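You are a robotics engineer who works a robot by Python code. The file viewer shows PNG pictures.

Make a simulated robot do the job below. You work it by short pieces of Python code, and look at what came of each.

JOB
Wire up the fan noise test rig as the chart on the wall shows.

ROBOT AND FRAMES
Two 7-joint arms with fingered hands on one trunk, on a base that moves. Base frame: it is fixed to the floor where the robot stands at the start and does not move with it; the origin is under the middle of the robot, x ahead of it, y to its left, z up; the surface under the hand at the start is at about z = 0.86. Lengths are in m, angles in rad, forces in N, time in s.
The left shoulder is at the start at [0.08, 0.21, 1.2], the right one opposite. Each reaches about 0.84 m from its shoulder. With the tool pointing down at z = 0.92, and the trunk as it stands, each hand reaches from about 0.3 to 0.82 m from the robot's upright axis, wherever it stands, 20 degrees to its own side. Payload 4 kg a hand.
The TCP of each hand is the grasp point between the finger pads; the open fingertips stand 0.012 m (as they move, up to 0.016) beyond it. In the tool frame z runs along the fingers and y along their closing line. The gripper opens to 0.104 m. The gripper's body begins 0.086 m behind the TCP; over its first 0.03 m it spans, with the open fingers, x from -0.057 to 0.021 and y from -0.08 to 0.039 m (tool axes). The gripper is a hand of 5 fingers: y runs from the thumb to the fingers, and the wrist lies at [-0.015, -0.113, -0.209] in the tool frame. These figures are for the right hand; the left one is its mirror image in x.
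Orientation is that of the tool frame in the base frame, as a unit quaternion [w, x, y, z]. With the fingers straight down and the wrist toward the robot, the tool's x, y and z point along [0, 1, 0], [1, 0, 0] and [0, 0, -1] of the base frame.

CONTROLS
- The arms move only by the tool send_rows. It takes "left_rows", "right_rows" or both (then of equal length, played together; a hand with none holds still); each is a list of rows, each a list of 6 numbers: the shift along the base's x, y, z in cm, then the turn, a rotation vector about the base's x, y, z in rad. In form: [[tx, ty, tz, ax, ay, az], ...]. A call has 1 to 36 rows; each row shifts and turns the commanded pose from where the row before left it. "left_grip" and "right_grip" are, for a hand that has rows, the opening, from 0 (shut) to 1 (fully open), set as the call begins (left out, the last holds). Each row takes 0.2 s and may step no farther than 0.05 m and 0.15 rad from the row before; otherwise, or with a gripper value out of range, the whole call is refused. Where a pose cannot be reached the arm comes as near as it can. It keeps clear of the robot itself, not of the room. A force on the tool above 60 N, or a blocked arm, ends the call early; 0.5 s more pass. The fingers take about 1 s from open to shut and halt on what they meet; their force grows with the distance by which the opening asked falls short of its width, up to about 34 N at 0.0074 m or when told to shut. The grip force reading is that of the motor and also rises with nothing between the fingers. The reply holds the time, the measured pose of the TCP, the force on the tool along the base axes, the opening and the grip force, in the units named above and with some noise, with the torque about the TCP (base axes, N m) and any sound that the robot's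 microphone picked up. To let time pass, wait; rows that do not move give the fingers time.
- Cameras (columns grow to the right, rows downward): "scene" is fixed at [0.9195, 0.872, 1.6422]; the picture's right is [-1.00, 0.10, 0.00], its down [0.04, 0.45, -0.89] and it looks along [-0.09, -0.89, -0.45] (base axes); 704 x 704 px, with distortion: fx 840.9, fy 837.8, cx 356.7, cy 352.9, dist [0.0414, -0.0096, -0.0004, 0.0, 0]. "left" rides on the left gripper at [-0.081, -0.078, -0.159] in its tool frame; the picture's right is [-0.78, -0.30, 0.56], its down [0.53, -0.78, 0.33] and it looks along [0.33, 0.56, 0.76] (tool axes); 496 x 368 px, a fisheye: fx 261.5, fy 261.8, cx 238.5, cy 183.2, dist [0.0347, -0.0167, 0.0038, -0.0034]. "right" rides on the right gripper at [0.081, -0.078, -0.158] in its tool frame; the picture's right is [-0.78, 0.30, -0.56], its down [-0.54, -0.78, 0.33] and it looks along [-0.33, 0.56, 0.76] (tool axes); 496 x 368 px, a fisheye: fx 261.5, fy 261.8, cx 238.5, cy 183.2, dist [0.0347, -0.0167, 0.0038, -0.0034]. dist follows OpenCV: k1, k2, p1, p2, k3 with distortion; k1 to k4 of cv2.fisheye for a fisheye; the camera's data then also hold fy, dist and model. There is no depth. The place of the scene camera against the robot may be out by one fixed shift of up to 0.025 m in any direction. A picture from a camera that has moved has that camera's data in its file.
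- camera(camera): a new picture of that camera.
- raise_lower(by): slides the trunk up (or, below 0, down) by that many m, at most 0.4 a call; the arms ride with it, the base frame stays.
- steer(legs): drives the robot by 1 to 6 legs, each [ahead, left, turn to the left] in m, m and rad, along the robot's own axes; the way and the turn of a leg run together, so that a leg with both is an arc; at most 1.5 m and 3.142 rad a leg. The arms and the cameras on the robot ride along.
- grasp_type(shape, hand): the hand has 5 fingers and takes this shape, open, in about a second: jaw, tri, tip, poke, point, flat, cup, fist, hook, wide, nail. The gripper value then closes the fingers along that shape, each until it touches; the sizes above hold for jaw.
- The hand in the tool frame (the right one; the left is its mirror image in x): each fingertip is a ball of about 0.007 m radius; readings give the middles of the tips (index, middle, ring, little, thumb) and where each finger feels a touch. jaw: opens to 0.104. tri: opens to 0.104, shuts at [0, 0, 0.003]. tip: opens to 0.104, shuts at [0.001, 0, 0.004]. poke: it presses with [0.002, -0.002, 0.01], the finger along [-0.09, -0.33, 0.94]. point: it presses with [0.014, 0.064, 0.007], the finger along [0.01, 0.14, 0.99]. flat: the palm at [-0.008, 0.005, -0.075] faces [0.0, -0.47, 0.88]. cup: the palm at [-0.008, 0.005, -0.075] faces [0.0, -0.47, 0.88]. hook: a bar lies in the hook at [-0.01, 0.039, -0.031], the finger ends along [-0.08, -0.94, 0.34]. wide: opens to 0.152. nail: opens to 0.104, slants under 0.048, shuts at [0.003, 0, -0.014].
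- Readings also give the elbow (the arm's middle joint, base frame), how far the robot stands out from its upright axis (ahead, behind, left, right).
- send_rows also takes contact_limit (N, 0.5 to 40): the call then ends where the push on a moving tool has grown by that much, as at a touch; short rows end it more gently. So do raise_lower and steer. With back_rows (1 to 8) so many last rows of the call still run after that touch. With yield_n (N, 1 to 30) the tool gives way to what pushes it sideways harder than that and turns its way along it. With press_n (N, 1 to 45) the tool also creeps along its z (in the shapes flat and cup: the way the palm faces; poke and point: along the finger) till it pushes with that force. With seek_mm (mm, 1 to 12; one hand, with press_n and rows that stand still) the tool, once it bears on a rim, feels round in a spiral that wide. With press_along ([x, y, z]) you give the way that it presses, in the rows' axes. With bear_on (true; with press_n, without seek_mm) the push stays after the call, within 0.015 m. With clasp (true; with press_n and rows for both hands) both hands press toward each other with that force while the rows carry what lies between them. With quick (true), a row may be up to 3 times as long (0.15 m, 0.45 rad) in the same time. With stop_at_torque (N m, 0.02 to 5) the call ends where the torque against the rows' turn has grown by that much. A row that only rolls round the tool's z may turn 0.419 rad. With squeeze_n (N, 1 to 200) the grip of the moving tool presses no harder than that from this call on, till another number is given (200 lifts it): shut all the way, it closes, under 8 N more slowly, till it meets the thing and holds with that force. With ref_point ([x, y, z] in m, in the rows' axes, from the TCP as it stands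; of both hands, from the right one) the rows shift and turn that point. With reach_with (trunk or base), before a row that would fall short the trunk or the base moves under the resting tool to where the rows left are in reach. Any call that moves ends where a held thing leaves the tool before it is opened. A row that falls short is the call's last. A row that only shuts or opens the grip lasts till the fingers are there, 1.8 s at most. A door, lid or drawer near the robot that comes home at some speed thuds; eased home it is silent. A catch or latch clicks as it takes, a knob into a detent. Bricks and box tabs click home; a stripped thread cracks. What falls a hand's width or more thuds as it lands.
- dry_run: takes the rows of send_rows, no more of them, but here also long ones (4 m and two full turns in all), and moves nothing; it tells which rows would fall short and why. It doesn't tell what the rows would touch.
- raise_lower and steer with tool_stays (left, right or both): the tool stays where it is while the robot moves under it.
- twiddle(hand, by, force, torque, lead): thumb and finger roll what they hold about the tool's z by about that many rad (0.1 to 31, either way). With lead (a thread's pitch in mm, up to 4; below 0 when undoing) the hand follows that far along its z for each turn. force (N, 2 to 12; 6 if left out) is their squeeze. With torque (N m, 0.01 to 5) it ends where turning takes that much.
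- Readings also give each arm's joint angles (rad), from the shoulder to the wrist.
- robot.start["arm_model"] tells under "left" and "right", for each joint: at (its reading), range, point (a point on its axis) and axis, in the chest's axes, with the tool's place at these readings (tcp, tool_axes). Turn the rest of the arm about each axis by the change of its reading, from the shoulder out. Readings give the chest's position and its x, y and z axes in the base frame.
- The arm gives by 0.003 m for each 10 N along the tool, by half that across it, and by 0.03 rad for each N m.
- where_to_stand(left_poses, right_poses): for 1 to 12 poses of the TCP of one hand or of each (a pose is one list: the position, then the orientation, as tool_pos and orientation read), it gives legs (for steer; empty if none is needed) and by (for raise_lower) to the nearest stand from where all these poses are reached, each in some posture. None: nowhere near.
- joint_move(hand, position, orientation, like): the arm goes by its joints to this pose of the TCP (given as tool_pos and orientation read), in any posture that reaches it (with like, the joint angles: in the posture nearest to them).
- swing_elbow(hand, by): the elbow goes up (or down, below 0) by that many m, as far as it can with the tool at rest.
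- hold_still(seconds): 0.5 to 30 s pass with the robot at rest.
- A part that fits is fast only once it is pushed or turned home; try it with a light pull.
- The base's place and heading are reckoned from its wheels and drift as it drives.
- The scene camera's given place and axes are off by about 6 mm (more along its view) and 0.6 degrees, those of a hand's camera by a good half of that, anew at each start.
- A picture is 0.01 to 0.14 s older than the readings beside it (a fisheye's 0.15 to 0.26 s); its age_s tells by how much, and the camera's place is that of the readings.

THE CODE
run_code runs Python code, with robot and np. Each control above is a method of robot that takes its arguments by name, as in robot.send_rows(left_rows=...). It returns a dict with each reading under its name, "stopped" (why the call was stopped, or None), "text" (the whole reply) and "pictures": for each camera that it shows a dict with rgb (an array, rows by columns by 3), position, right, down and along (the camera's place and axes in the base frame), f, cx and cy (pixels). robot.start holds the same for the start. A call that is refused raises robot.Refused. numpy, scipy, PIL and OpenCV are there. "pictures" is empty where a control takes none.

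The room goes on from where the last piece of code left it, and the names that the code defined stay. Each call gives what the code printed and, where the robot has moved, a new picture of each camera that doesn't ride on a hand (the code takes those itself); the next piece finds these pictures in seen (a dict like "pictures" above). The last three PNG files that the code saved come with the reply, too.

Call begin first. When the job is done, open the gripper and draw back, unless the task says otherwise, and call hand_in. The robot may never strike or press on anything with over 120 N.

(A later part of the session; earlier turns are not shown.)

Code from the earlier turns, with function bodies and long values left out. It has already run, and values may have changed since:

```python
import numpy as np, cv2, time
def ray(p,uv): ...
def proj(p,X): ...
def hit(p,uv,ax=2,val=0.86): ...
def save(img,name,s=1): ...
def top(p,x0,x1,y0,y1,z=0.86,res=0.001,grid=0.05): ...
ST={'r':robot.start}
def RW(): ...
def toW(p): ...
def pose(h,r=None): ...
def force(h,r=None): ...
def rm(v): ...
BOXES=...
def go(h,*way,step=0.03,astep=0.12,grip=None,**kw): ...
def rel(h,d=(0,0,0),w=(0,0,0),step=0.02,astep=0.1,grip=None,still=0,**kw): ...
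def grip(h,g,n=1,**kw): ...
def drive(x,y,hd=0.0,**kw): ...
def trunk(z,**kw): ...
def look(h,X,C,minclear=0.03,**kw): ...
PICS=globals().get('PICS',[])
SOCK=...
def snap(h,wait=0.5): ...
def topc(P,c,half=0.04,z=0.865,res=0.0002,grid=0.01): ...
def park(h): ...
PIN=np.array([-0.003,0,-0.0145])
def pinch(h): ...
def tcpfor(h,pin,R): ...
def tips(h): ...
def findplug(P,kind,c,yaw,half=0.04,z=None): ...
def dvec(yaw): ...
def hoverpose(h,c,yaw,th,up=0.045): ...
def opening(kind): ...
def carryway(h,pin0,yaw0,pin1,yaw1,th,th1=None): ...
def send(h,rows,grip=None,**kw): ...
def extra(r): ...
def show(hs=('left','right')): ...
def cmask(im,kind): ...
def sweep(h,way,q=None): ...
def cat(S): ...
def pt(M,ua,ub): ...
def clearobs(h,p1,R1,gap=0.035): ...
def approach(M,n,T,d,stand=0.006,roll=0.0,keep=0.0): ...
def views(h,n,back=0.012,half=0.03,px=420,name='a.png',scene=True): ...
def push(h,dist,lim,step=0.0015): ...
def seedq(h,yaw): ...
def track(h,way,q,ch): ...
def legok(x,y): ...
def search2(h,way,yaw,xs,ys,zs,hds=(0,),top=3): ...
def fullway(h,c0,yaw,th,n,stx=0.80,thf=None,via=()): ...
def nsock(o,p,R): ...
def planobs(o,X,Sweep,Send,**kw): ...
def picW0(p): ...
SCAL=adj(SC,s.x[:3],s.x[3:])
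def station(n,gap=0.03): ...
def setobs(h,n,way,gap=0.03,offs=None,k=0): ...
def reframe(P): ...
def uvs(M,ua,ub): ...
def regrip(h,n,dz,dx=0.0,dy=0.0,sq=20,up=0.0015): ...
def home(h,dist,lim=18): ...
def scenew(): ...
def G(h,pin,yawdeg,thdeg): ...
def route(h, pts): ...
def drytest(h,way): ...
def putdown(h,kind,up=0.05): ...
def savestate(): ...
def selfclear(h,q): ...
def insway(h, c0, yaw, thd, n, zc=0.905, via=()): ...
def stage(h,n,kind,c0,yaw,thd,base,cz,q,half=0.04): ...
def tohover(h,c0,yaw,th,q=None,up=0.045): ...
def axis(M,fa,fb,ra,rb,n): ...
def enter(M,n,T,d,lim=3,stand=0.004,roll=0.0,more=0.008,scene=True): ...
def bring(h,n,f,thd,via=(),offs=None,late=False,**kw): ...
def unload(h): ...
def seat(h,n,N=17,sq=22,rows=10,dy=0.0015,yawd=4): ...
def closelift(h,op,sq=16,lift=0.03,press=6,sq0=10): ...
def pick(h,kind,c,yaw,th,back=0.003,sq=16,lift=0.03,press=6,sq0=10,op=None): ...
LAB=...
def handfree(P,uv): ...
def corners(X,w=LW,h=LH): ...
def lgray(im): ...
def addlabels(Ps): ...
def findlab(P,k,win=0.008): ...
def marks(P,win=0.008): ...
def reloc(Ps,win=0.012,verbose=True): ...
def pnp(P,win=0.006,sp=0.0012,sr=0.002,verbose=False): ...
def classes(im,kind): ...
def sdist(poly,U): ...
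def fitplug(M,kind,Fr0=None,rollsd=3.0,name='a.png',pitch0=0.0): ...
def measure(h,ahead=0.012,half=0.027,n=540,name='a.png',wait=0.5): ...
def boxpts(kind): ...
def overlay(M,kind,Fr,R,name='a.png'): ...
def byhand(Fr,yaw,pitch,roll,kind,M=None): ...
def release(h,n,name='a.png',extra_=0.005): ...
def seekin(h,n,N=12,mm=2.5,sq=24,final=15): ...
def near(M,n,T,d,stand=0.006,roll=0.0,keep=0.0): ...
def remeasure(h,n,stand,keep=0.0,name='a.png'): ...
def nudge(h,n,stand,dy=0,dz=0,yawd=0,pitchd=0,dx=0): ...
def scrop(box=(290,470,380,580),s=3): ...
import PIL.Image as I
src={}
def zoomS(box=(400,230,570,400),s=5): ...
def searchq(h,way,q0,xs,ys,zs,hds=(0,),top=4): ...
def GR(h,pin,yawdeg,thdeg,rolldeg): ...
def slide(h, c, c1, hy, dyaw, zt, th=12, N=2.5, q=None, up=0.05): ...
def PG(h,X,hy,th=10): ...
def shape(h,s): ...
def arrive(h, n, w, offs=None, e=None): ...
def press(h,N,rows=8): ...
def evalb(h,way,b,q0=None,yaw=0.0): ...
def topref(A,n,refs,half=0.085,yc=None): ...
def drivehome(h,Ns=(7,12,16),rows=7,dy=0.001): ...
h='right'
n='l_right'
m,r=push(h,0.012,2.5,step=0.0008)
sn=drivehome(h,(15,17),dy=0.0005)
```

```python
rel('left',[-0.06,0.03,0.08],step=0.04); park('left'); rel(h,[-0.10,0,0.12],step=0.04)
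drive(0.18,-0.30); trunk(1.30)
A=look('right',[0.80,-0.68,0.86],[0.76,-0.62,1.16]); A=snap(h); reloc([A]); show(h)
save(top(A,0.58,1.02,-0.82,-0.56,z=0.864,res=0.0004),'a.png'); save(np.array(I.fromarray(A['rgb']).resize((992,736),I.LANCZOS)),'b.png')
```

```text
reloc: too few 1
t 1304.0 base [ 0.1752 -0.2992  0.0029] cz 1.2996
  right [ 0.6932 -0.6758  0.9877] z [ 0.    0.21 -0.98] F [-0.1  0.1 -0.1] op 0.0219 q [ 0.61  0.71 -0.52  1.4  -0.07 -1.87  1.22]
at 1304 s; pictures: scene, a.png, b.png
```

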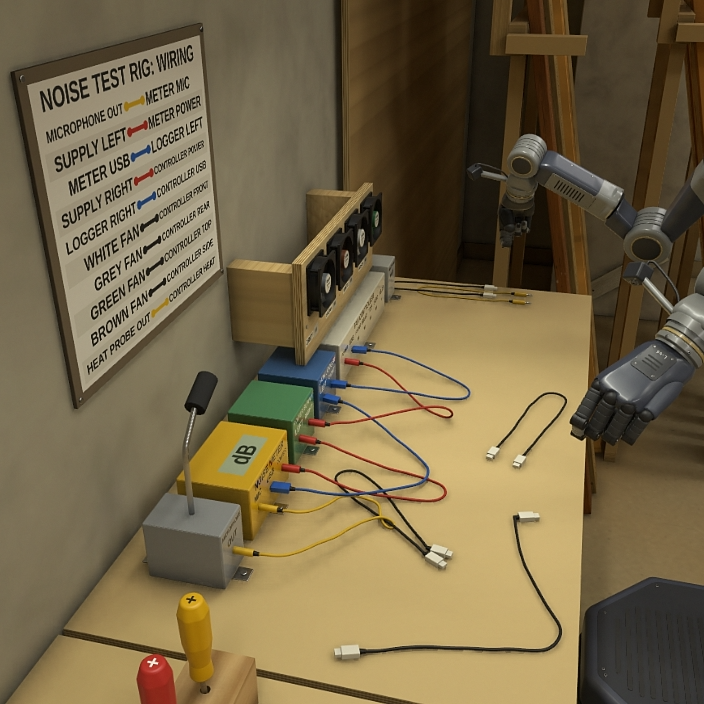

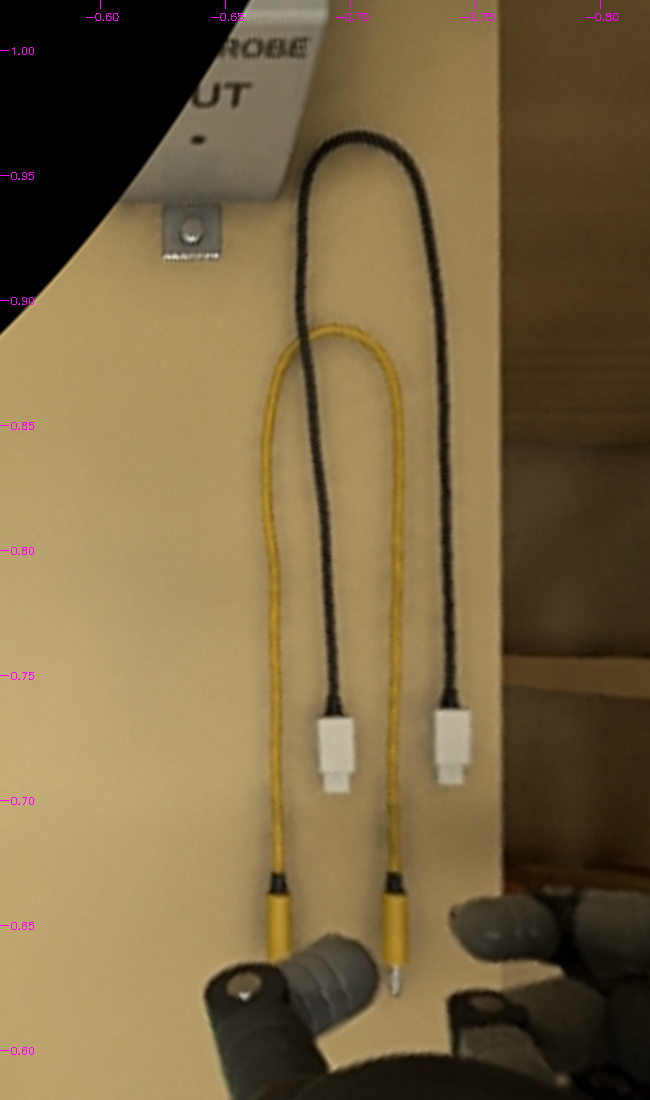

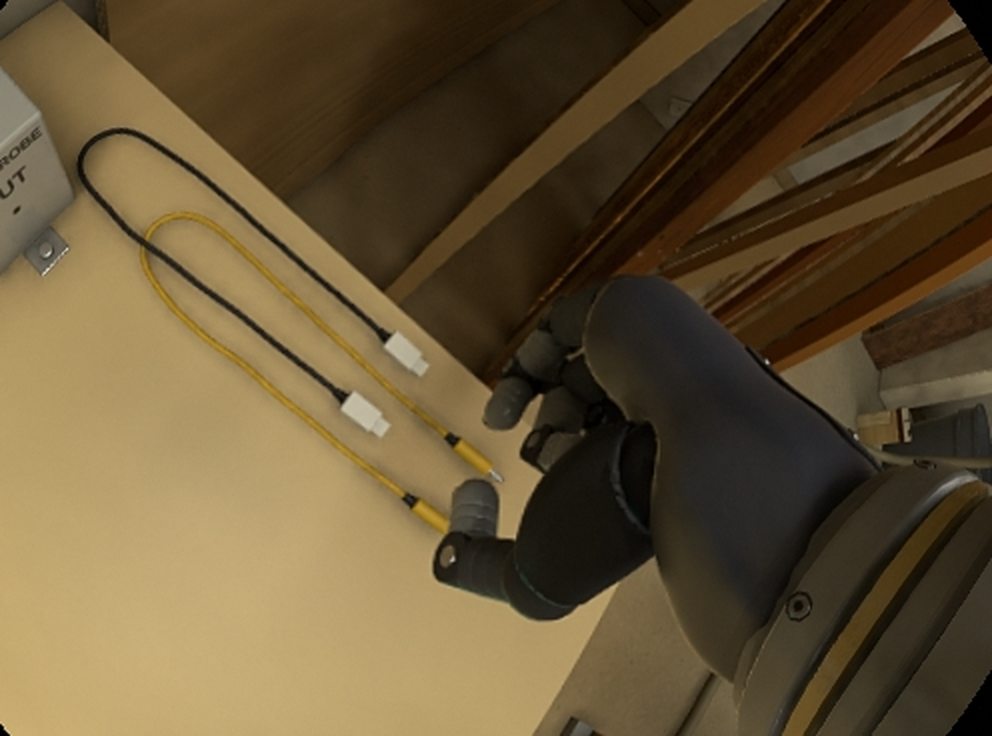

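```python
go(h,G(h,[0.74,-0.50,1.02],0,40),step=0.04)
def ft(h): return np.round(np.array(ST['r'][h+'_fingertips'])*1000,1).tolist()
print('nail',ft(h),ST['r']['right_opening'])
shape(h,'tip')
for g in (0.024,0.014,0.009):
    grip(h,g/0.104,n=2); print(g,ST['r']['right_opening'],ft(h))
grip(h,0.024/0.104,n=2)
S=scenew(); A=snap(h,0)
u=proj(SCAL,pinch(h))[0].astype(int); 
save(np.hstack([np.array(I.fromarray(S['rgb']).crop((u[0]-50,u[1]-110,u[0]+110,u[1]+50)).resize((736,736),I.BICUBIC)),np.array(I.fromarray(A['rgb']).resize((992,736),I.LANCZOS))]),'a.png'); print(PIN)
```

```text
nail [[2.3, 17.9, -13.9], [-8.0, -2.5, -46.9], [-25.0, -7.4, -55.7], [-37.2, -8.2, -62.3], [2.0, -18.2, -15.0]] 0.0219
0.024 0.0205 [[0.0, 17.4, 3.9], [-8.4, -3.8, -47.2], [-25.0, -7.4, -55.7], [-36.2, -8.3, -61.7], [-0.7, -18.9, 3.7]]
0.014 0.0134 [[0.5, 12.8, 3.6], [-9.8, -2.7, -47.2], [-24.3, -6.6, -55.1], [-36.2, -8.3, -61.7], [0.0, -13.7, 2.5]]
0.009 0.0073 [[1.2, 10.5, 3.8], [-8.8, -4.1, -46.5], [-24.3, -6.6, -55.1], [-36.3, -8.0, -60.6], [-0.1, -12.7, 2.6]]
[-0.003   0.     -0.0145]
at 1312 s; pictures: scene, a.png
```

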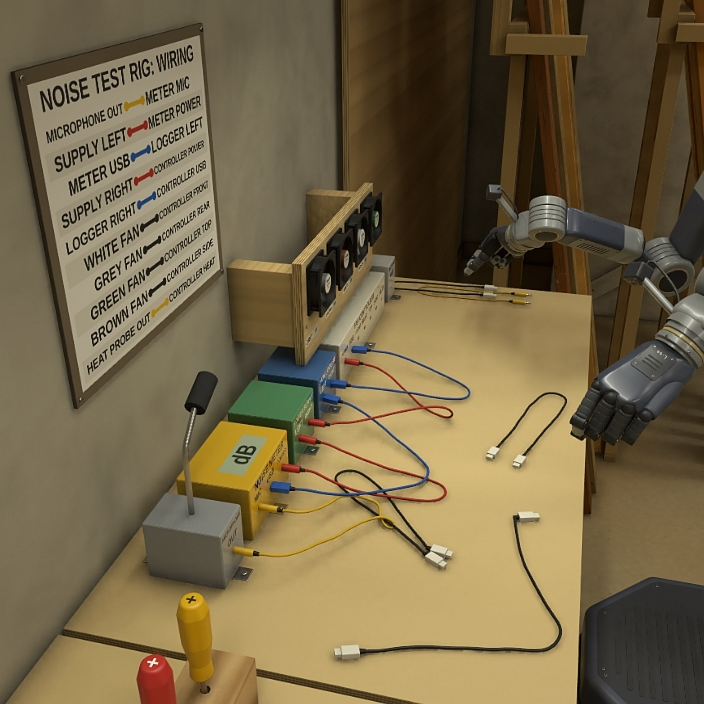

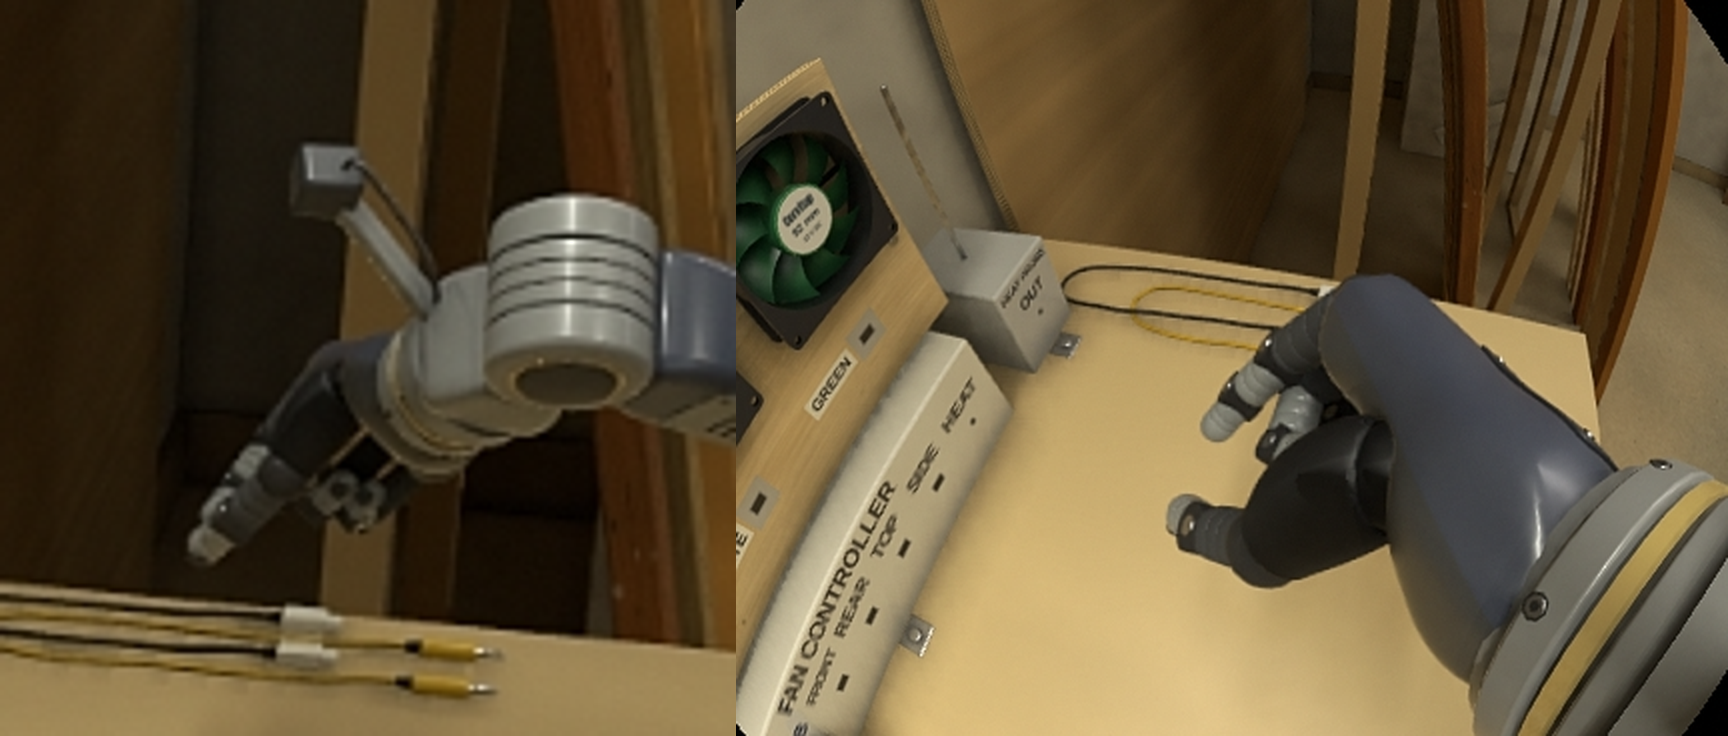

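```python
open('/workdir/runs/start0/lib33.py','w').write('''
def pinv(h):
    if ST['r'].get(h+'_shape')=='tip': return np.array([0.0003*(1 if h=='right' else -1),-0.0012,0.0033])
    return PIN*[1 if h=='left' else -1,1,1]+[0,-0.002,0]
''')
exec(open('/workdir/runs/start0/lib33.py').read())
A=snap(h); x=reloc([A]); P,na=pnp(A,verbose=True); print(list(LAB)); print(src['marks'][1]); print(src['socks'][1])
c0=np.array([0.722,-0.695]); yw=np.pi
for th in (36,42):
    wv=route(h,[([c0[0],c0[1],0.867],180,th),([c0[0],c0[1],0.90],180,th),([0.72,-0.62,1.0],110,th),([0.72,-0.58,1.12],40,50),([0.72,-0.58,1.30],0,64)])
    o=search2(h,wv,yw,[0.08,0.13,0.17,0.22],[-0.6,-0.5,-0.4,-0.3],[1.24,1.30],hds=(0,-0.3))
```

```text
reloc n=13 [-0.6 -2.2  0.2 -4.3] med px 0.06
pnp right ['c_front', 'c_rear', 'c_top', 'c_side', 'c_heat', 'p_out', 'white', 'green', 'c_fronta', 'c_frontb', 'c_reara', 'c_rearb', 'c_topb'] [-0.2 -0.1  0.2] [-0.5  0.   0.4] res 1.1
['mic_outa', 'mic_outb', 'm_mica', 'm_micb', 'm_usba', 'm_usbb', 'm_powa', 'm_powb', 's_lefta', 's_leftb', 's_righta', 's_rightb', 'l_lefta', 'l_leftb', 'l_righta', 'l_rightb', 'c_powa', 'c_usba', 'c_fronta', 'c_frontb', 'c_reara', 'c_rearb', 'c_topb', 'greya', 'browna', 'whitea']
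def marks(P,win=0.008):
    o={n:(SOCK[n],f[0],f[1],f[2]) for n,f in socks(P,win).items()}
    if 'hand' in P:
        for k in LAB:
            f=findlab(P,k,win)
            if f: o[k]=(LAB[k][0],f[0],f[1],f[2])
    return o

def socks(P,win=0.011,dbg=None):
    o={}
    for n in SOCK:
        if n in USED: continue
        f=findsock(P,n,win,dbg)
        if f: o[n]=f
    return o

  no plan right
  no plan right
at 1313 s; pictures: scene
```

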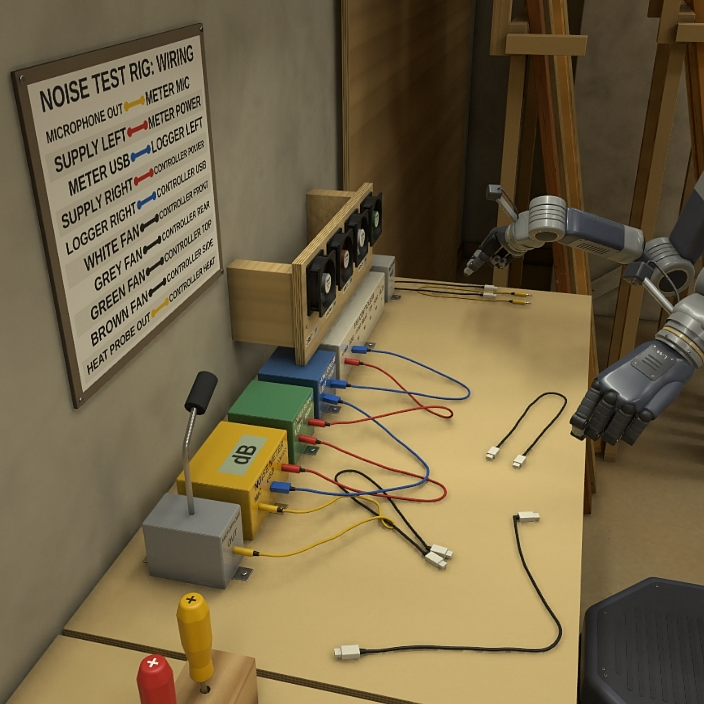

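```python
P['seen']=set(marks(P,0.006))|{'c_top','c_side','c_heat','p_out','green'}; addlabels([P]); print([k for k in LAB][-10:])
for hh,sg,ys,hds in (('right',1,[-0.75,-0.6,-0.5,-0.4],(0,0.3,0.6)),('left',-1,[-0.8,-0.7,-0.6,-0.5],(0,-0.3,-0.6))):
  for th in (32,):
    wv=route(hh,[([c0[0],c0[1],0.867],180*sg,th),([c0[0],c0[1],0.90],180*sg,th),([0.72,-0.64,0.98],130*sg,th)])
    o=search2(hh,wv,yw*sg,[0.08,0.13,0.17,0.22,0.27],ys,[1.24,1.30,1.36],hds=hds)
```

```text
['c_usba', 'c_fronta', 'c_frontb', 'c_reara', 'c_rearb', 'c_topb', 'greya', 'browna', 'whitea', 'greena']
  plan right 0.45 (0.17, -0.75, 1.3, 0.6) [ 0.76  0.97 -1.24  0.56  1.79 -1.49 -1.15] [ 1.24  0.8  -1.33  1.56  1.25 -1.04  0.16] m 0.48 q2 0.80 c 0.148
  plan right 0.44 (0.17, -0.75, 1.24, 0.6) [ 0.86  1.04 -1.28  0.78  1.82 -1.53 -0.99] [ 1.23  0.98 -1.33  1.64  1.35 -1.07  0.3 ] m 0.44 q2 0.98 c 0.148
  plan right 0.38 (0.13, -0.75, 1.24, 0.6) [ 0.69  1.12 -1.18  0.44  1.82 -1.6  -1.14] [ 1.14  1.   -1.24  1.47  1.4  -1.09  0.2 ] m 0.38 q2 1.00 c 0.148
  plan left 0.45 (0.17, -0.6, 1.24, -0.6) [ 0.75  1.01 -1.24  0.74  1.79 -1.47 -0.96] [ 1.42  0.87 -1.3   1.68  1.37 -1.18  0.12] m 0.45 q2 0.87 c 0.058
  plan left 0.45 (0.22, -0.5, 1.24, -0.6) [ 0.57  0.96 -1.21  0.83  1.73 -1.31 -0.76] [ 1.19  0.81 -1.35  1.8   1.09 -1.1   0.47] m 0.66 q2 0.81 c 0.058
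  plan left 0.43 (0.17, -0.5, 1.24, -0.6) [ 0.41  1.06 -1.1   0.47  1.78 -1.4  -0.95] [ 1.09  0.87 -1.24  1.61  1.19 -1.09  0.35] m 0.43 q2 0.87 c 0.058
at 1313 s; pictures: none, as the robot has not moved
```

```python
Pa=[p for p in PICS if p['hand']=='right' and abs(p['r']['time_s']-1304)<1.5][-1]
print(hit(Pa,np.array([[290,190],[440,90],[590,0],[390,297]])/2,2,0.0).round(2))
print(hit(P,np.array([[1310-736,110],[1245-736,255]])/2,2,0.0).round(2))
save(top(Pa,-0.2,1.3,-2.0,-0.5,z=0.0,res=0.002,grid=0.1),'a.png')
r1=ray(P,np.array([[925-736,0],[970-736,120],[1015-736,228]])/2); 
for y in (-0.8,-0.85,-0.9): print(y,[(P['position']+d*(y-P['position'][1])/d[1]).round(2) for d in r1])
r2=ray(SCAL,np.array([[338,0],[342,190]]))
for y in (-0.8,-0.85,-0.9): print('scene',y,[(SCAL['position']+d*(y-SCAL['position'][1])/d[1]).round(2) for d in r2])
```

```text
[[ 1.09 -1.21  0.  ]
 [ 1.05 -1.81  0.  ]
 [ 1.02 -2.94  0.  ]
 [ 0.73 -1.18  0.  ]]
[[ 1.06 -2.89  0.  ]
 [ 1.09 -1.73  0.  ]]
-0.8 [array([ 1.1 , -0.8 ,  1.12]), array([ 1.09, -0.8 ,  0.99]), array([ 1.09, -0.8 ,  0.84])]
-0.85 [array([ 1.15, -0.85,  1.11]), array([ 1.15, -0.85,  0.96]), array([ 1.14, -0.85,  0.8 ])]
-0.9 [array([ 1.2, -0.9,  1.1]), array([ 1.2 , -0.9 ,  0.93]), array([ 1.19, -0.9 ,  0.75])]
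scene -0.8 [array([ 1.11, -0.8 ,  1.48]), array([ 1.1 , -0.8 ,  1.06])]
scene -0.85 [array([ 1.12, -0.85,  1.48]), array([ 1.12, -0.85,  1.04])]
scene -0.9 [array([ 1.14, -0.9 ,  1.47]), array([ 1.13, -0.9 ,  1.03])]
at 1313 s; pictures: a.png
```

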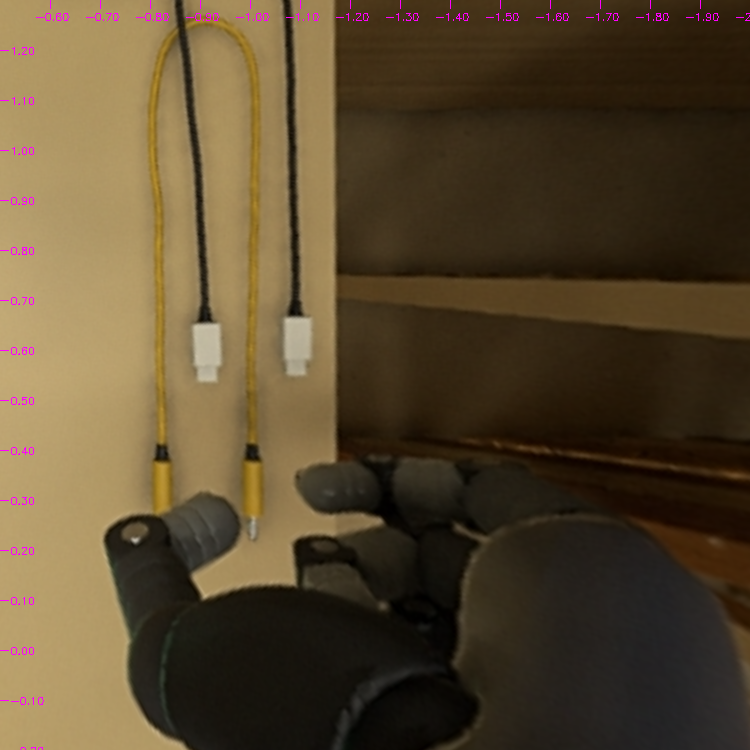

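```python
def plane(Pc,uv):
    r=ray(Pc,np.array(uv,float)); nn=np.cross(r[0],r[1]); return nn/np.linalg.norm(nn),Pc['position']
def line_at(p1,p2,z):
    Am=np.array([p1[0],p2[0],[0,0,1.]]); return np.linalg.solve(Am,[p1[0]@p1[1],p2[0]@p2[1],z])
p1=plane(Pa,np.array([[400,290],[730,10]])/2); p2=plane(SCAL,[[504,275],[516,100]])
Pb=[p for p in PICS if p['hand']=='right' and abs(p['r']['time_s']-1071)<1.5][-1]
p3=plane(Pb,np.array([[515,500],[285,0]])/2)
for z in (0,0.9,1.2): print(z,line_at(p1,p2,z).round(2),line_at(p3,p2,z).round(2),line_at(p1,p3,z).round(2))
p4=plane(Pb,np.array([[540,320],[380,0]])/2); p5=plane(SCAL,[[575,280],[535,0]])
for z in (0,0.9,1.2): print('red',z,line_at(p4,p5,z).round(2))
shape('left','tip')
h='left'; n='c_side'; st=station(n)
for th in (36,42):
    w1=route(h,[([c0[0],c0[1],0.867],-180,th),([c0[0],c0[1],0.90],-180,th),([0.72,-0.64,1.0],-120,th),([0.72,-0.58,1.12],-50,50),([0.72,-0.55,1.30],-20,64)])
    o=search2(h,w1,-yw,[0.13,0.17,0.22,0.26],[-0.7,-0.6,-0.5,-0.42],[1.24,1.30,1.36],hds=(-0.4,-0.6,-0.8))
w2=[G(h,[0.75,-0.52,1.05],0,42),G(h,st-[0.04,0,0],0,36),G(h,SOCK[n]-[0.01,0,0],0,36)]
o2=search2(h,w2,0.0,[0.13,0.17,0.22,0.26],[-0.7,-0.6,-0.5,-0.42],[1.24,1.30],hds=(-0.2,-0.4,-0.6,-0.8),top=5)
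```

```text
0 [ 0.71 -1.3   0.  ] [ 0.7  -1.07  0.  ] [ 0.73 -1.11  0.  ]
0.9 [ 0.72 -1.12  0.9 ] [ 0.72 -1.08  0.9 ] [ 0.73 -1.08  0.9 ]
1.2 [ 0.73 -1.06  1.2 ] [ 0.73 -1.08  1.2 ] [ 0.72 -1.08  1.2 ]
red 0 [ 0.32 -0.94  0.  ]
red 0.9 [ 0.56 -1.04  0.9 ]
red 1.2 [ 0.64 -1.08  1.2 ]
  no plan left
  no plan left
  plan left 0.25 (0.13, -0.7, 1.3, -0.4) [ 0.49  0.41 -0.48  1.8  -0.7  -1.73  1.95] [ 0.35  0.86 -0.27  0.57 -0.66 -1.11  2.26] m 0.27 q2 0.41 c 0.106
  plan left 0.22 (0.17, -0.7, 1.3, -0.2) [ 0.21  0.42 -0.5   1.77 -0.72 -1.79  2.  ] [ 0.1   0.86 -0.26  0.57 -0.67 -1.15  2.29] m 0.22 q2 0.43 c 0.106
  plan left 0.20 (0.13, -0.7, 1.24, -0.8) [ 0.93  0.37 -0.25  2.1  -0.66 -1.78  1.58] [ 0.86  0.65 -0.08  1.11 -0.66 -1.23  1.86] m 0.23 q2 0.34 c 0.051
  plan left 0.18 (0.13, -0.7, 1.3, -0.6) [ 0.79  0.29 -0.48  1.94 -0.7  -1.68  1.85] [ 0.66  0.72 -0.29  0.82 -0.63 -1.15  2.15] m 0.32 q2 0.30 c 0.106
  plan left 0.18 (0.17, -0.7, 1.3, -0.4) [ 0.52  0.3  -0.54  1.94 -0.75 -1.77  1.93] [ 0.41  0.69 -0.31  0.86 -0.64 -1.22  2.19] m 0.24 q2 0.30 c 0.106
at 1314 s; pictures: scene
```

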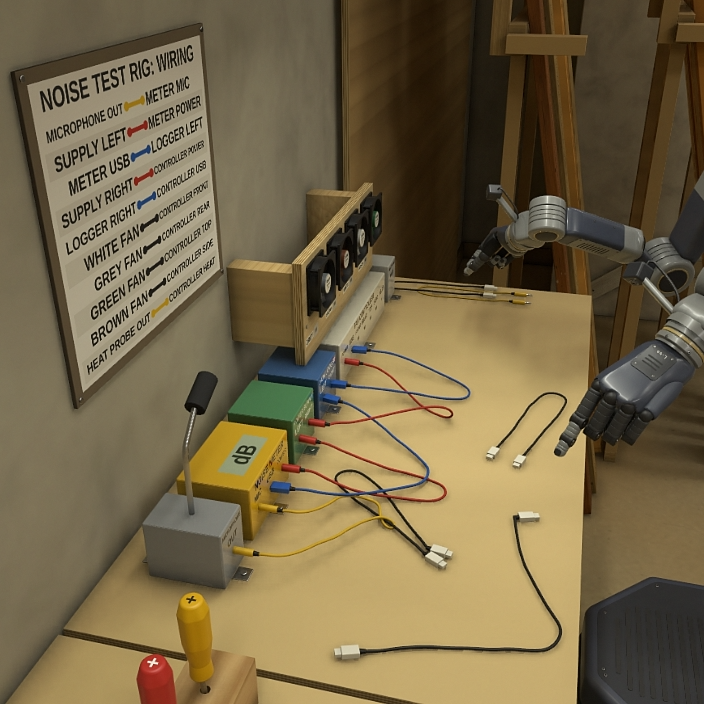

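```python
BOXES.append(((0.28,-1.6,0.0),(0.80,-1.02,2.0))); BOXES.append(((1.07,-3,0),(1.3,-0.775,2.5)))
h='right'
for th in (8,14):
    w1=route(h,[([c0[0],c0[1],0.867],180,th),([c0[0],c0[1],0.91],180,th),([0.755,-0.60,0.92],110,th),([0.78,-0.56,0.868],70,th)])
    o=search2(h,w1,yw,[0.13,0.17,0.22,0.26],[-0.6,-0.52,-0.44,-0.36],[1.24,1.30,1.36],hds=(0,0.3,0.6))
```

```text
plan right 0.45 (0.13, -0.52, 1.24, 0.3) [ 0.92  1.13 -1.31  0.78  1.74 -1.49 -1.46] [ 0.68  0.9  -1.32  1.33  0.29 -1.28  1.32] m 0.47 q2 0.90 c 0.066
  plan right 0.45 (0.17, -0.52, 1.24, 0.0) [ 0.5   1.14 -1.28  0.69  1.75 -1.46 -1.45] [ 0.24  0.97 -1.32  1.2   0.34 -1.25  1.38] m 0.49 q2 0.97 c 0.053
  plan right 0.45 (0.17, -0.52, 1.24, 0.3) [ 1.08  1.08 -1.39  1.03  1.72 -1.46 -1.36] [ 0.76  0.8  -1.35  1.5   0.21 -1.37  1.34] m 0.50 q2 0.80 c 0.049
  plan right 0.45 (0.13, -0.6, 1.3, 0.3) [ 0.61  1.06 -1.23  0.49  1.72 -1.43 -1.48] [ 0.42  0.76 -1.16  1.11  0.1  -1.1   1.45] m 0.45 q2 0.76 c 0.041
  plan right 0.42 (0.17, -0.52, 1.24, 0.3) [ 0.99  1.11 -1.38  0.89  1.77 -1.53 -1.36] [ 0.84  0.76 -1.37  1.55  0.2  -1.27  1.34] m 0.42 q2 0.76 c 0.052
  plan right 0.40 (0.17, -0.52, 1.24, 0.0) [ 0.39  1.18 -1.26  0.49  1.78 -1.55 -1.48] [ 0.32  0.92 -1.31  1.26  0.32 -1.17  1.4 ] m 0.40 q2 0.92 c 0.058
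at 1314 s; pictures: none, as the robot has not moved
```

```python
drive(0.17,-0.50,0.15); trunk(1.25)
tohover(h,c0,yw,np.radians(10),np.array([0.8,1.1,-1.33,0.85,1.75,-1.46,-1.4])); show(h); print(toW(np.array(ST['r']['right_elbow'])))
A=snap(h); f,im=findplug(A,'fan',c0,yw,half=0.03); save(im,'a.png')
```

```text
t 1326.6 base [ 0.1729 -0.4983  0.1486] cz 1.2519
  right [ 0.7533 -0.7098  0.9073] z [-0.17  0.   -0.99] F [-0.6  1.1  0.4] op 0.0226 q [ 0.67  1.19 -1.22  0.62  1.72 -1.59 -1.49]
[ 0.5132 -0.8461  1.1327]
   plug fan [ 0.7229 -0.6941] yaw 180.0 len 30.6 wid 14.2
at 1327 s; pictures: scene, a.png
```

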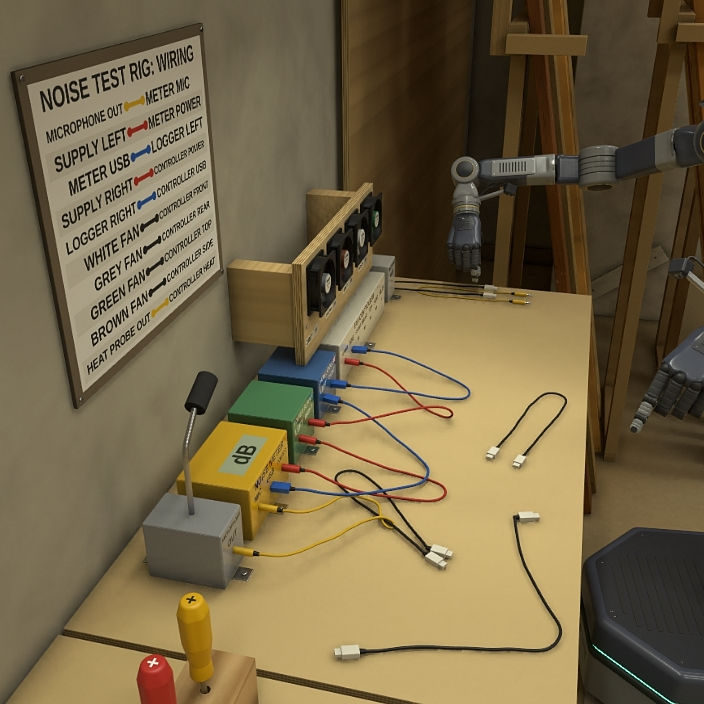

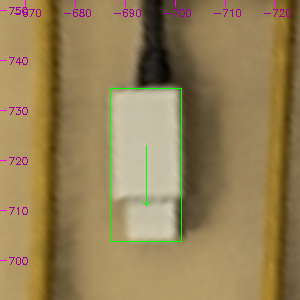

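```python
ok=pick(h,'fan',f[0],f[1],np.radians(10),sq=16,op=0.021/0.104,press=3); print(ok)
A=snap(h); save(topc(A,pinch(h),0.03,z=pinch(h)[2]-0.002,res=0.00012),'a.png')
```

```text
[stopped in row 4 (right hand): contact]
   odd touch height 0.871563573088276
   touch None op 0.0202 gf 0.0 F [-0.4 -1.5  1. ] pinch [ 0.7258 -0.6939  0.8716] 
False
at 1330 s; pictures: scene, a.png
```

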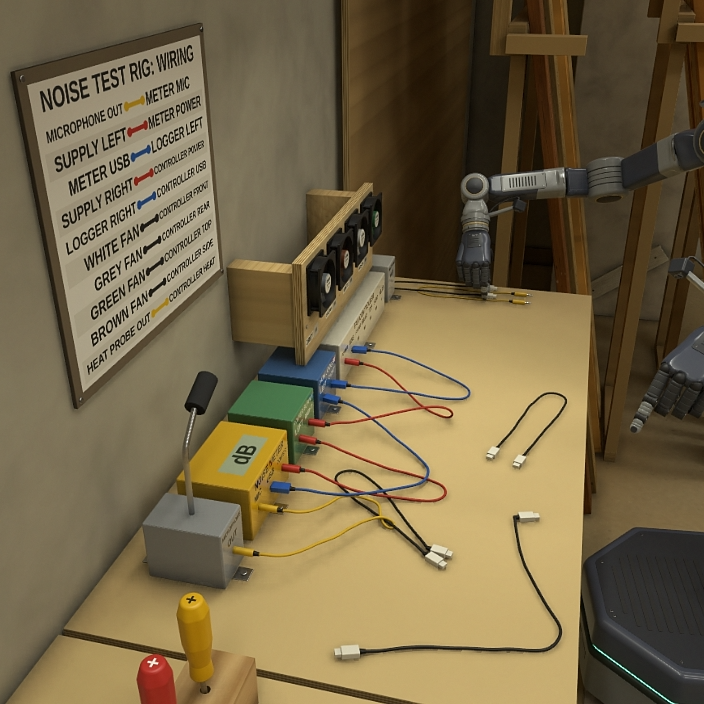

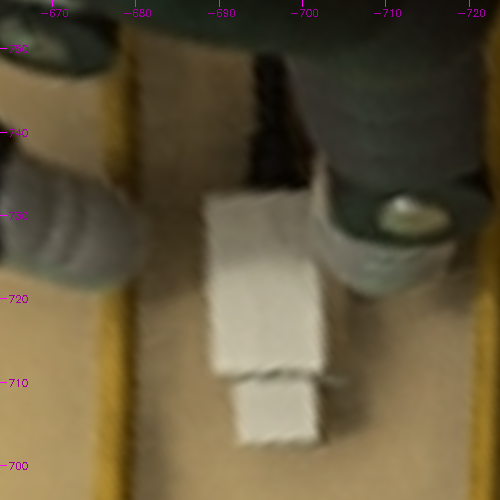

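```python
def pinv(h):
    if ST['r'].get(h+'_shape')=='tip': return np.array([0.0003*(1 if h=='right' else -1),0.0003,0.0033])
    return PIN*[1 if h=='left' else -1,1,1]+[0,-0.002,0]
rel(h,[0,0,0.008],step=0.004); print(ft(h))
ok=pick(h,'fan',np.array([0.7225,-0.6955]),np.radians(182),np.radians(10),sq=16,op=0.0195/0.104,press=3); print(ok, ft(h))
A=snap(h); save(topc(A,pinch(h),0.03,z=pinch(h)[2]-0.002,res=0.00012),'a.png')
```

```text
[[-0.1, 17.9, 4.4], [-8.0, -4.0, -47.2], [-24.3, -6.6, -55.1], [-36.3, -8.0, -60.6], [0.1, -18.1, 2.7]]
   [stopped in row 5 (right hand): contact]
   touch [(0.1, 6.7, 3.7), None, None, None, (-1.7, -8.4, 3.5)] op 0.0107 gf 10.0 F [-0.  -0.4  2.9] pinch [ 0.7249 -0.6958  0.8696] 
   touch [(1.5, 7.0, 3.5), None, None, None, (-0.4, -6.3, 3.1)] op 0.0094 gf 6.9 F [-0.4  0.9 -0.5] pinch [ 0.7258 -0.6968  0.8948] 
True [[0.7, 11.7, 4.5], [-7.7, -2.0, -59.2], [-24.9, -4.3, -66.0], [-37.0, -5.0, -71.4], [0.1, -12.2, 3.0]]
at 1339 s; pictures: scene, a.png
```

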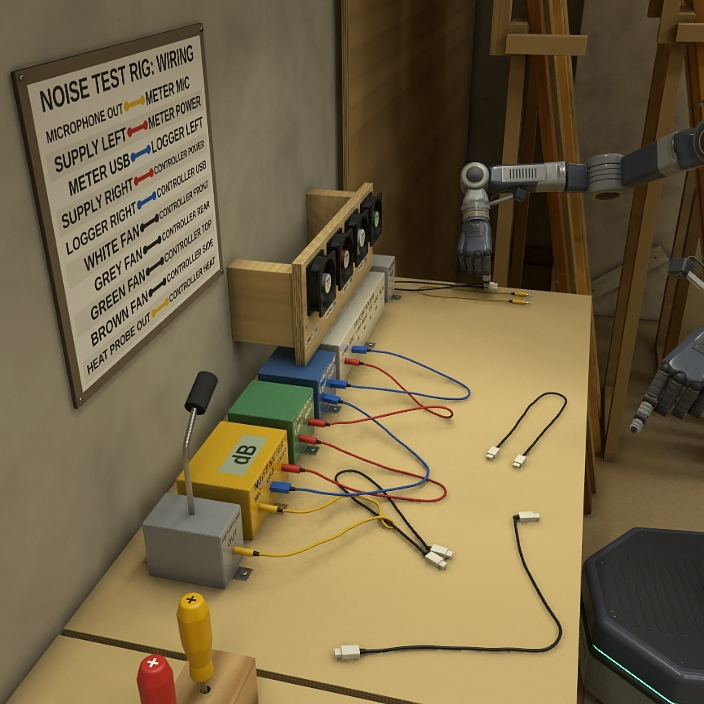

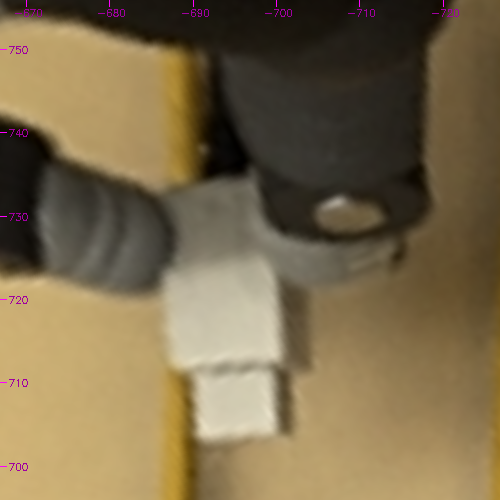

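```python
wv=route(h,[([0.725,-0.69,0.93],180,10),([0.74,-0.60,0.94],110,10),([0.765,-0.54,0.90],65,10)])
if drytest(h,wv):
    go(h,*wv,step=0.025,astep=0.12); tips(h); putdown(h,'fan'); show(h)
    c0=pinch(h)[:2]; yw=np.radians(65); th=42
    w1=route(h,[([c0[0],c0[1],0.867],65,th),([c0[0],c0[1],0.90],65,th),([0.76,-0.55,1.05],25,48),([0.76,-0.56,1.30],0,66)])
    o=search2(h,w1,yw,[0.08,0.13,0.17,0.22],[-0.44,-0.36,-0.28,-0.2],[1.24,1.30],hds=(0,0.15))
```

```text
touch [(0.7, 7.0, 3.8), None, None, None, (0.4, -6.3, 3.1)] op 0.0094 gf 7.7 F [-0.4  0.2 -0.3] pinch [ 0.7647 -0.5397  0.9013] 
   [stopped in row 5 (right hand): contact]
t 1349.8 base [ 0.1729 -0.4983  0.1486] cz 1.2507
  right [ 0.7643 -0.5384  0.9224] z [ 0.08  0.16 -0.98] F [-0.9  0.1  0.7] op 0.0244 q [ 0.44  0.85 -1.2   1.47  0.19 -1.5   1.4 ]
  plan right 0.45 (0.08, -0.2, 1.3, 0.0) [ 0.72  0.88 -0.98  0.53  1.65 -0.56 -0.19] [ 0.52  1.12 -0.64  1.51 -0.19 -1.51  2.03] m 0.49 q2 0.80 c 0.138
  plan right 0.45 (0.08, -0.2, 1.3, 0.15) [ 1.03  0.84 -1.11  0.68  1.64 -0.57 -0.13] [ 0.75  1.07 -0.64  1.63 -0.17 -1.55  1.98] m 0.46 q2 0.75 c 0.138
  plan right 0.42 (0.08, -0.2, 1.24, 0.0) [ 0.84  0.92 -1.08  0.77  1.45 -0.62  0.14] [ 0.55  1.32 -0.69  1.44 -0.04 -1.59  2.04] m 0.42 q2 0.95 c 0.138
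at 1350 s; pictures: scene
```

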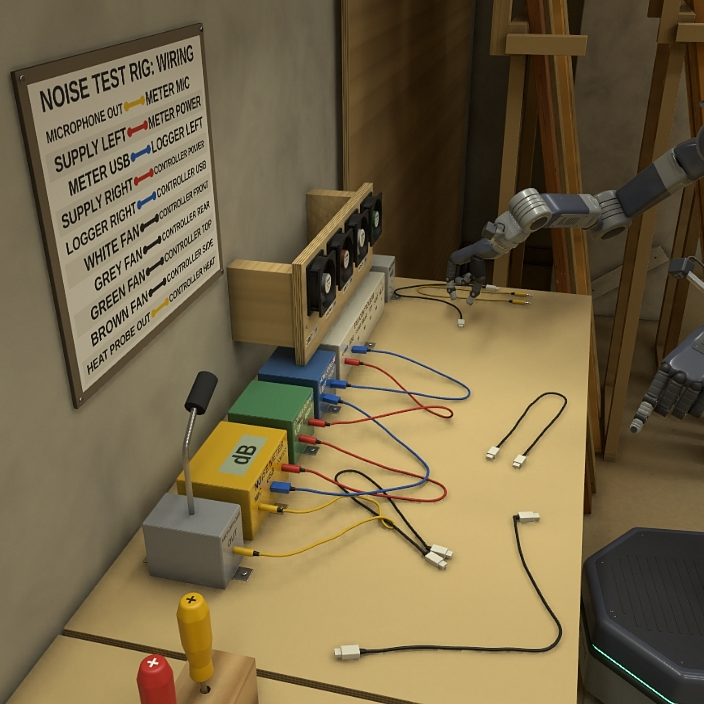

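```python
rel(h,[0,0,0.04],step=0.03); drive(0.12,-0.22,0.0); trunk(1.28)
tohover(h,c0,yw,np.radians(42),np.array([0.8,0.88,-1.05,0.7,1.55,-0.6,0.0])); show(h)
A=snap(h); f,im=findplug(A,'fan',c0,yw,half=0.035); save(im,'a.png')
```

```text
t 1359.0 base [ 0.1236 -0.2211  0.0066] cz 1.2808
  right [ 0.7357 -0.5623  0.9075] z [ 0.28  0.6  -0.75] F [-0.4 -0.1  0.1] op 0.0244 q [ 1.14  0.75 -1.12  1.09  1.29 -0.73  0.18]
   plug fan [ 0.7673 -0.53  ] yaw 96.0 len 30.1 wid 14.8
at 1360 s; pictures: scene, a.png
```

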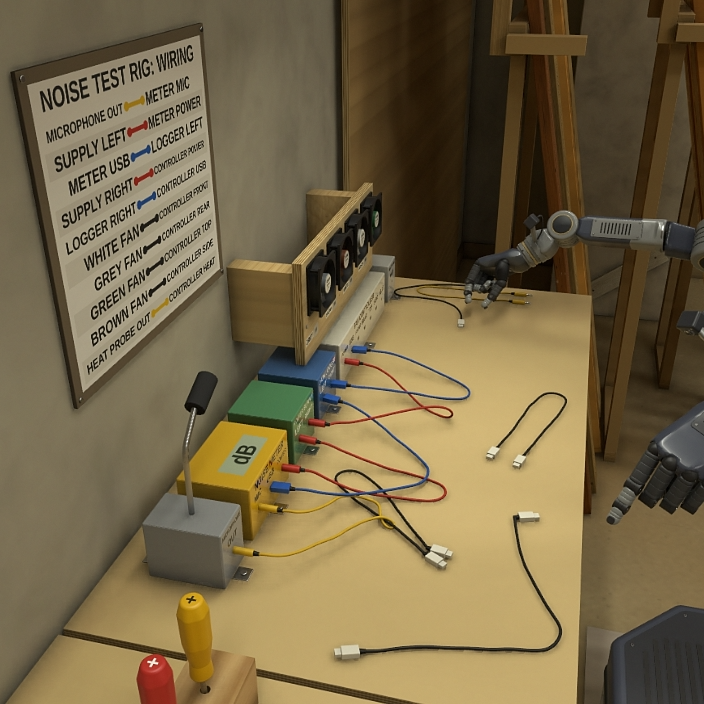

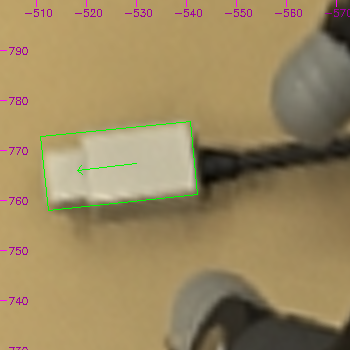

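```python
th=42; w1=route(h,[([f[0][0],f[0][1],0.867],96,th),([f[0][0],f[0][1],0.90],96,th),([0.77,-0.55,1.05],45,48),([0.78,-0.57,1.30],0,66)])
if drytest(h,w1):
    ok=pick(h,'fan',f[0],f[1],np.radians(th),sq=20,op=0.023/0.104,press=3,back=0.002); print(ok, ft(h))
    A=snap(h); save(topc(A,pinch(h),0.03,z=pinch(h)[2]-0.002,res=0.00012),'a.png'); save(zoomS((420,240,560,350),7),'b.png')
```

```text
[stopped in row 7 (right hand): contact]
   touch [(0.4, 6.2, 3.3), None, None, None, (0.2, -8.3, 5.2)] op 0.0095 gf 10.4 F [-1.  -0.   3.2] pinch [ 0.7651 -0.5315  0.8704] 
   [stopped in row 3 (right hand): the held thing left the tool; the commanded pose is now the measured one]
   touch None op 0.0 gf 9.8 F [-0.5 -0.5  0.5] pinch [ 0.7665 -0.5309  0.88  ] 
False [[2.8, 2.2, 5.0], [-8.8, -3.9, -49.6], [-25.1, -6.6, -56.6], [-36.0, -7.9, -62.7], [0.0, -7.0, 3.3]]
at 1370 s; pictures: scene, a.png, b.png
```

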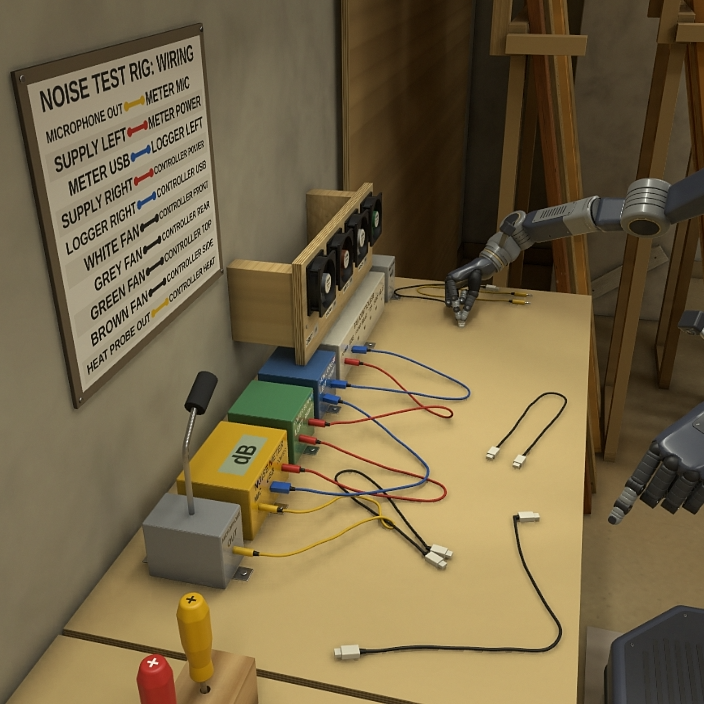

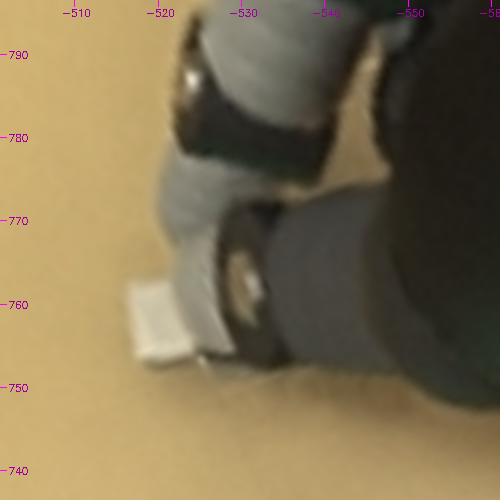

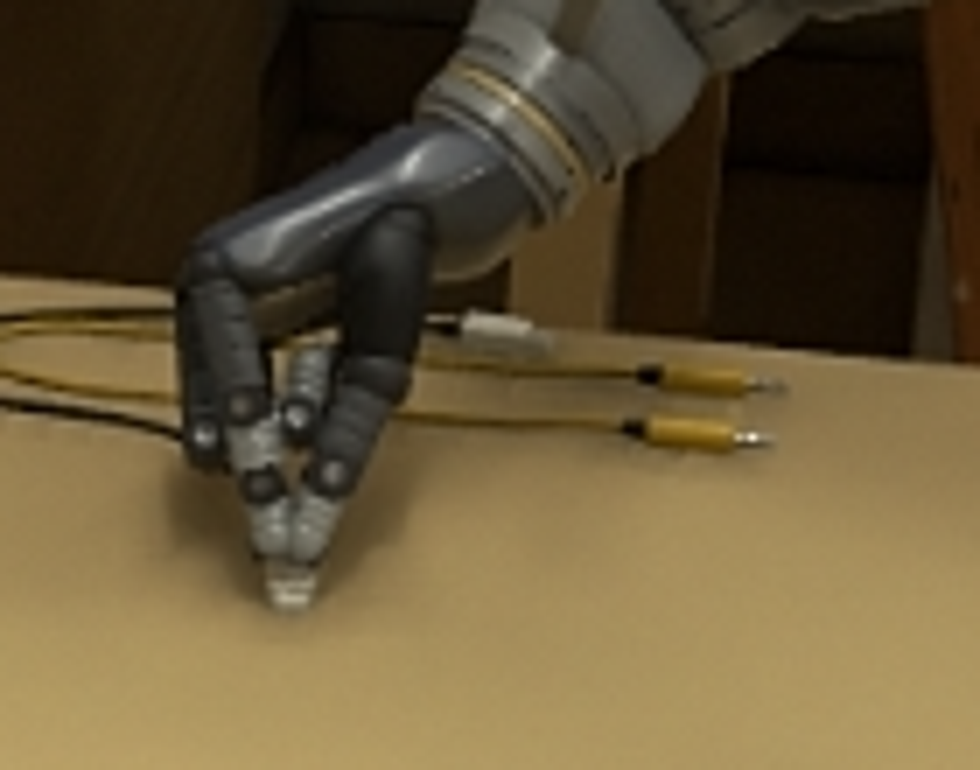

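```python
grip(h,0.023/0.104); rel(h,[0,0,0.02],step=0.01)
for th in (28,36,42):
    go(h,G(h,[0.70,-0.47,0.885],90,th),step=0.02); go(h,G(h,[0.70,-0.47,0.876],90,th),step=0.005)
    rel(h,[0,0,-0.014],step=0.002,contact_limit=2.0); z=[pinch(h)[2]]
    for N in (3,7):
        r=send(h,[[0.]*6]*5,press_n=N,press_along=[0,0,-1]); p,R=pose(h); F=np.array(ST['r']['right_fingertips']); z.append(((p+F@R.T)[[0,4],2].round(4).tolist(),force(h)[2].round(1),np.round(RW()@np.array(r['right_moment']),2).tolist()))
    print(th,z); rel(h,[0,0,0.015],step=0.008)
```

```text
[stopped in row 4 (right hand): contact]
28 [np.float64(0.8706815719463219), ([0.869, 0.8698], np.float64(2.4), [-0.02, 0.07, 0.0]), ([0.869, 0.8696], np.float64(6.4), [-0.01, 0.14, 0.03])]
   [stopped in row 4 (right hand): contact]
36 [np.float64(0.8708654356674436), ([0.87, 0.8715], np.float64(2.4), [-0.0, 0.1, 0.02]), ([0.8707, 0.8714], np.float64(5.4), [-0.01, 0.07, -0.02])]
   [stopped in row 5 (right hand): contact]
42 [np.float64(0.8709074159309671), ([0.869, 0.8707], np.float64(1.8), [0.02, 0.07, 0.02]), ([0.8691, 0.871], np.float64(6.2), [0.03, 0.1, 0.02])]
at 1396 s; pictures: scene
```

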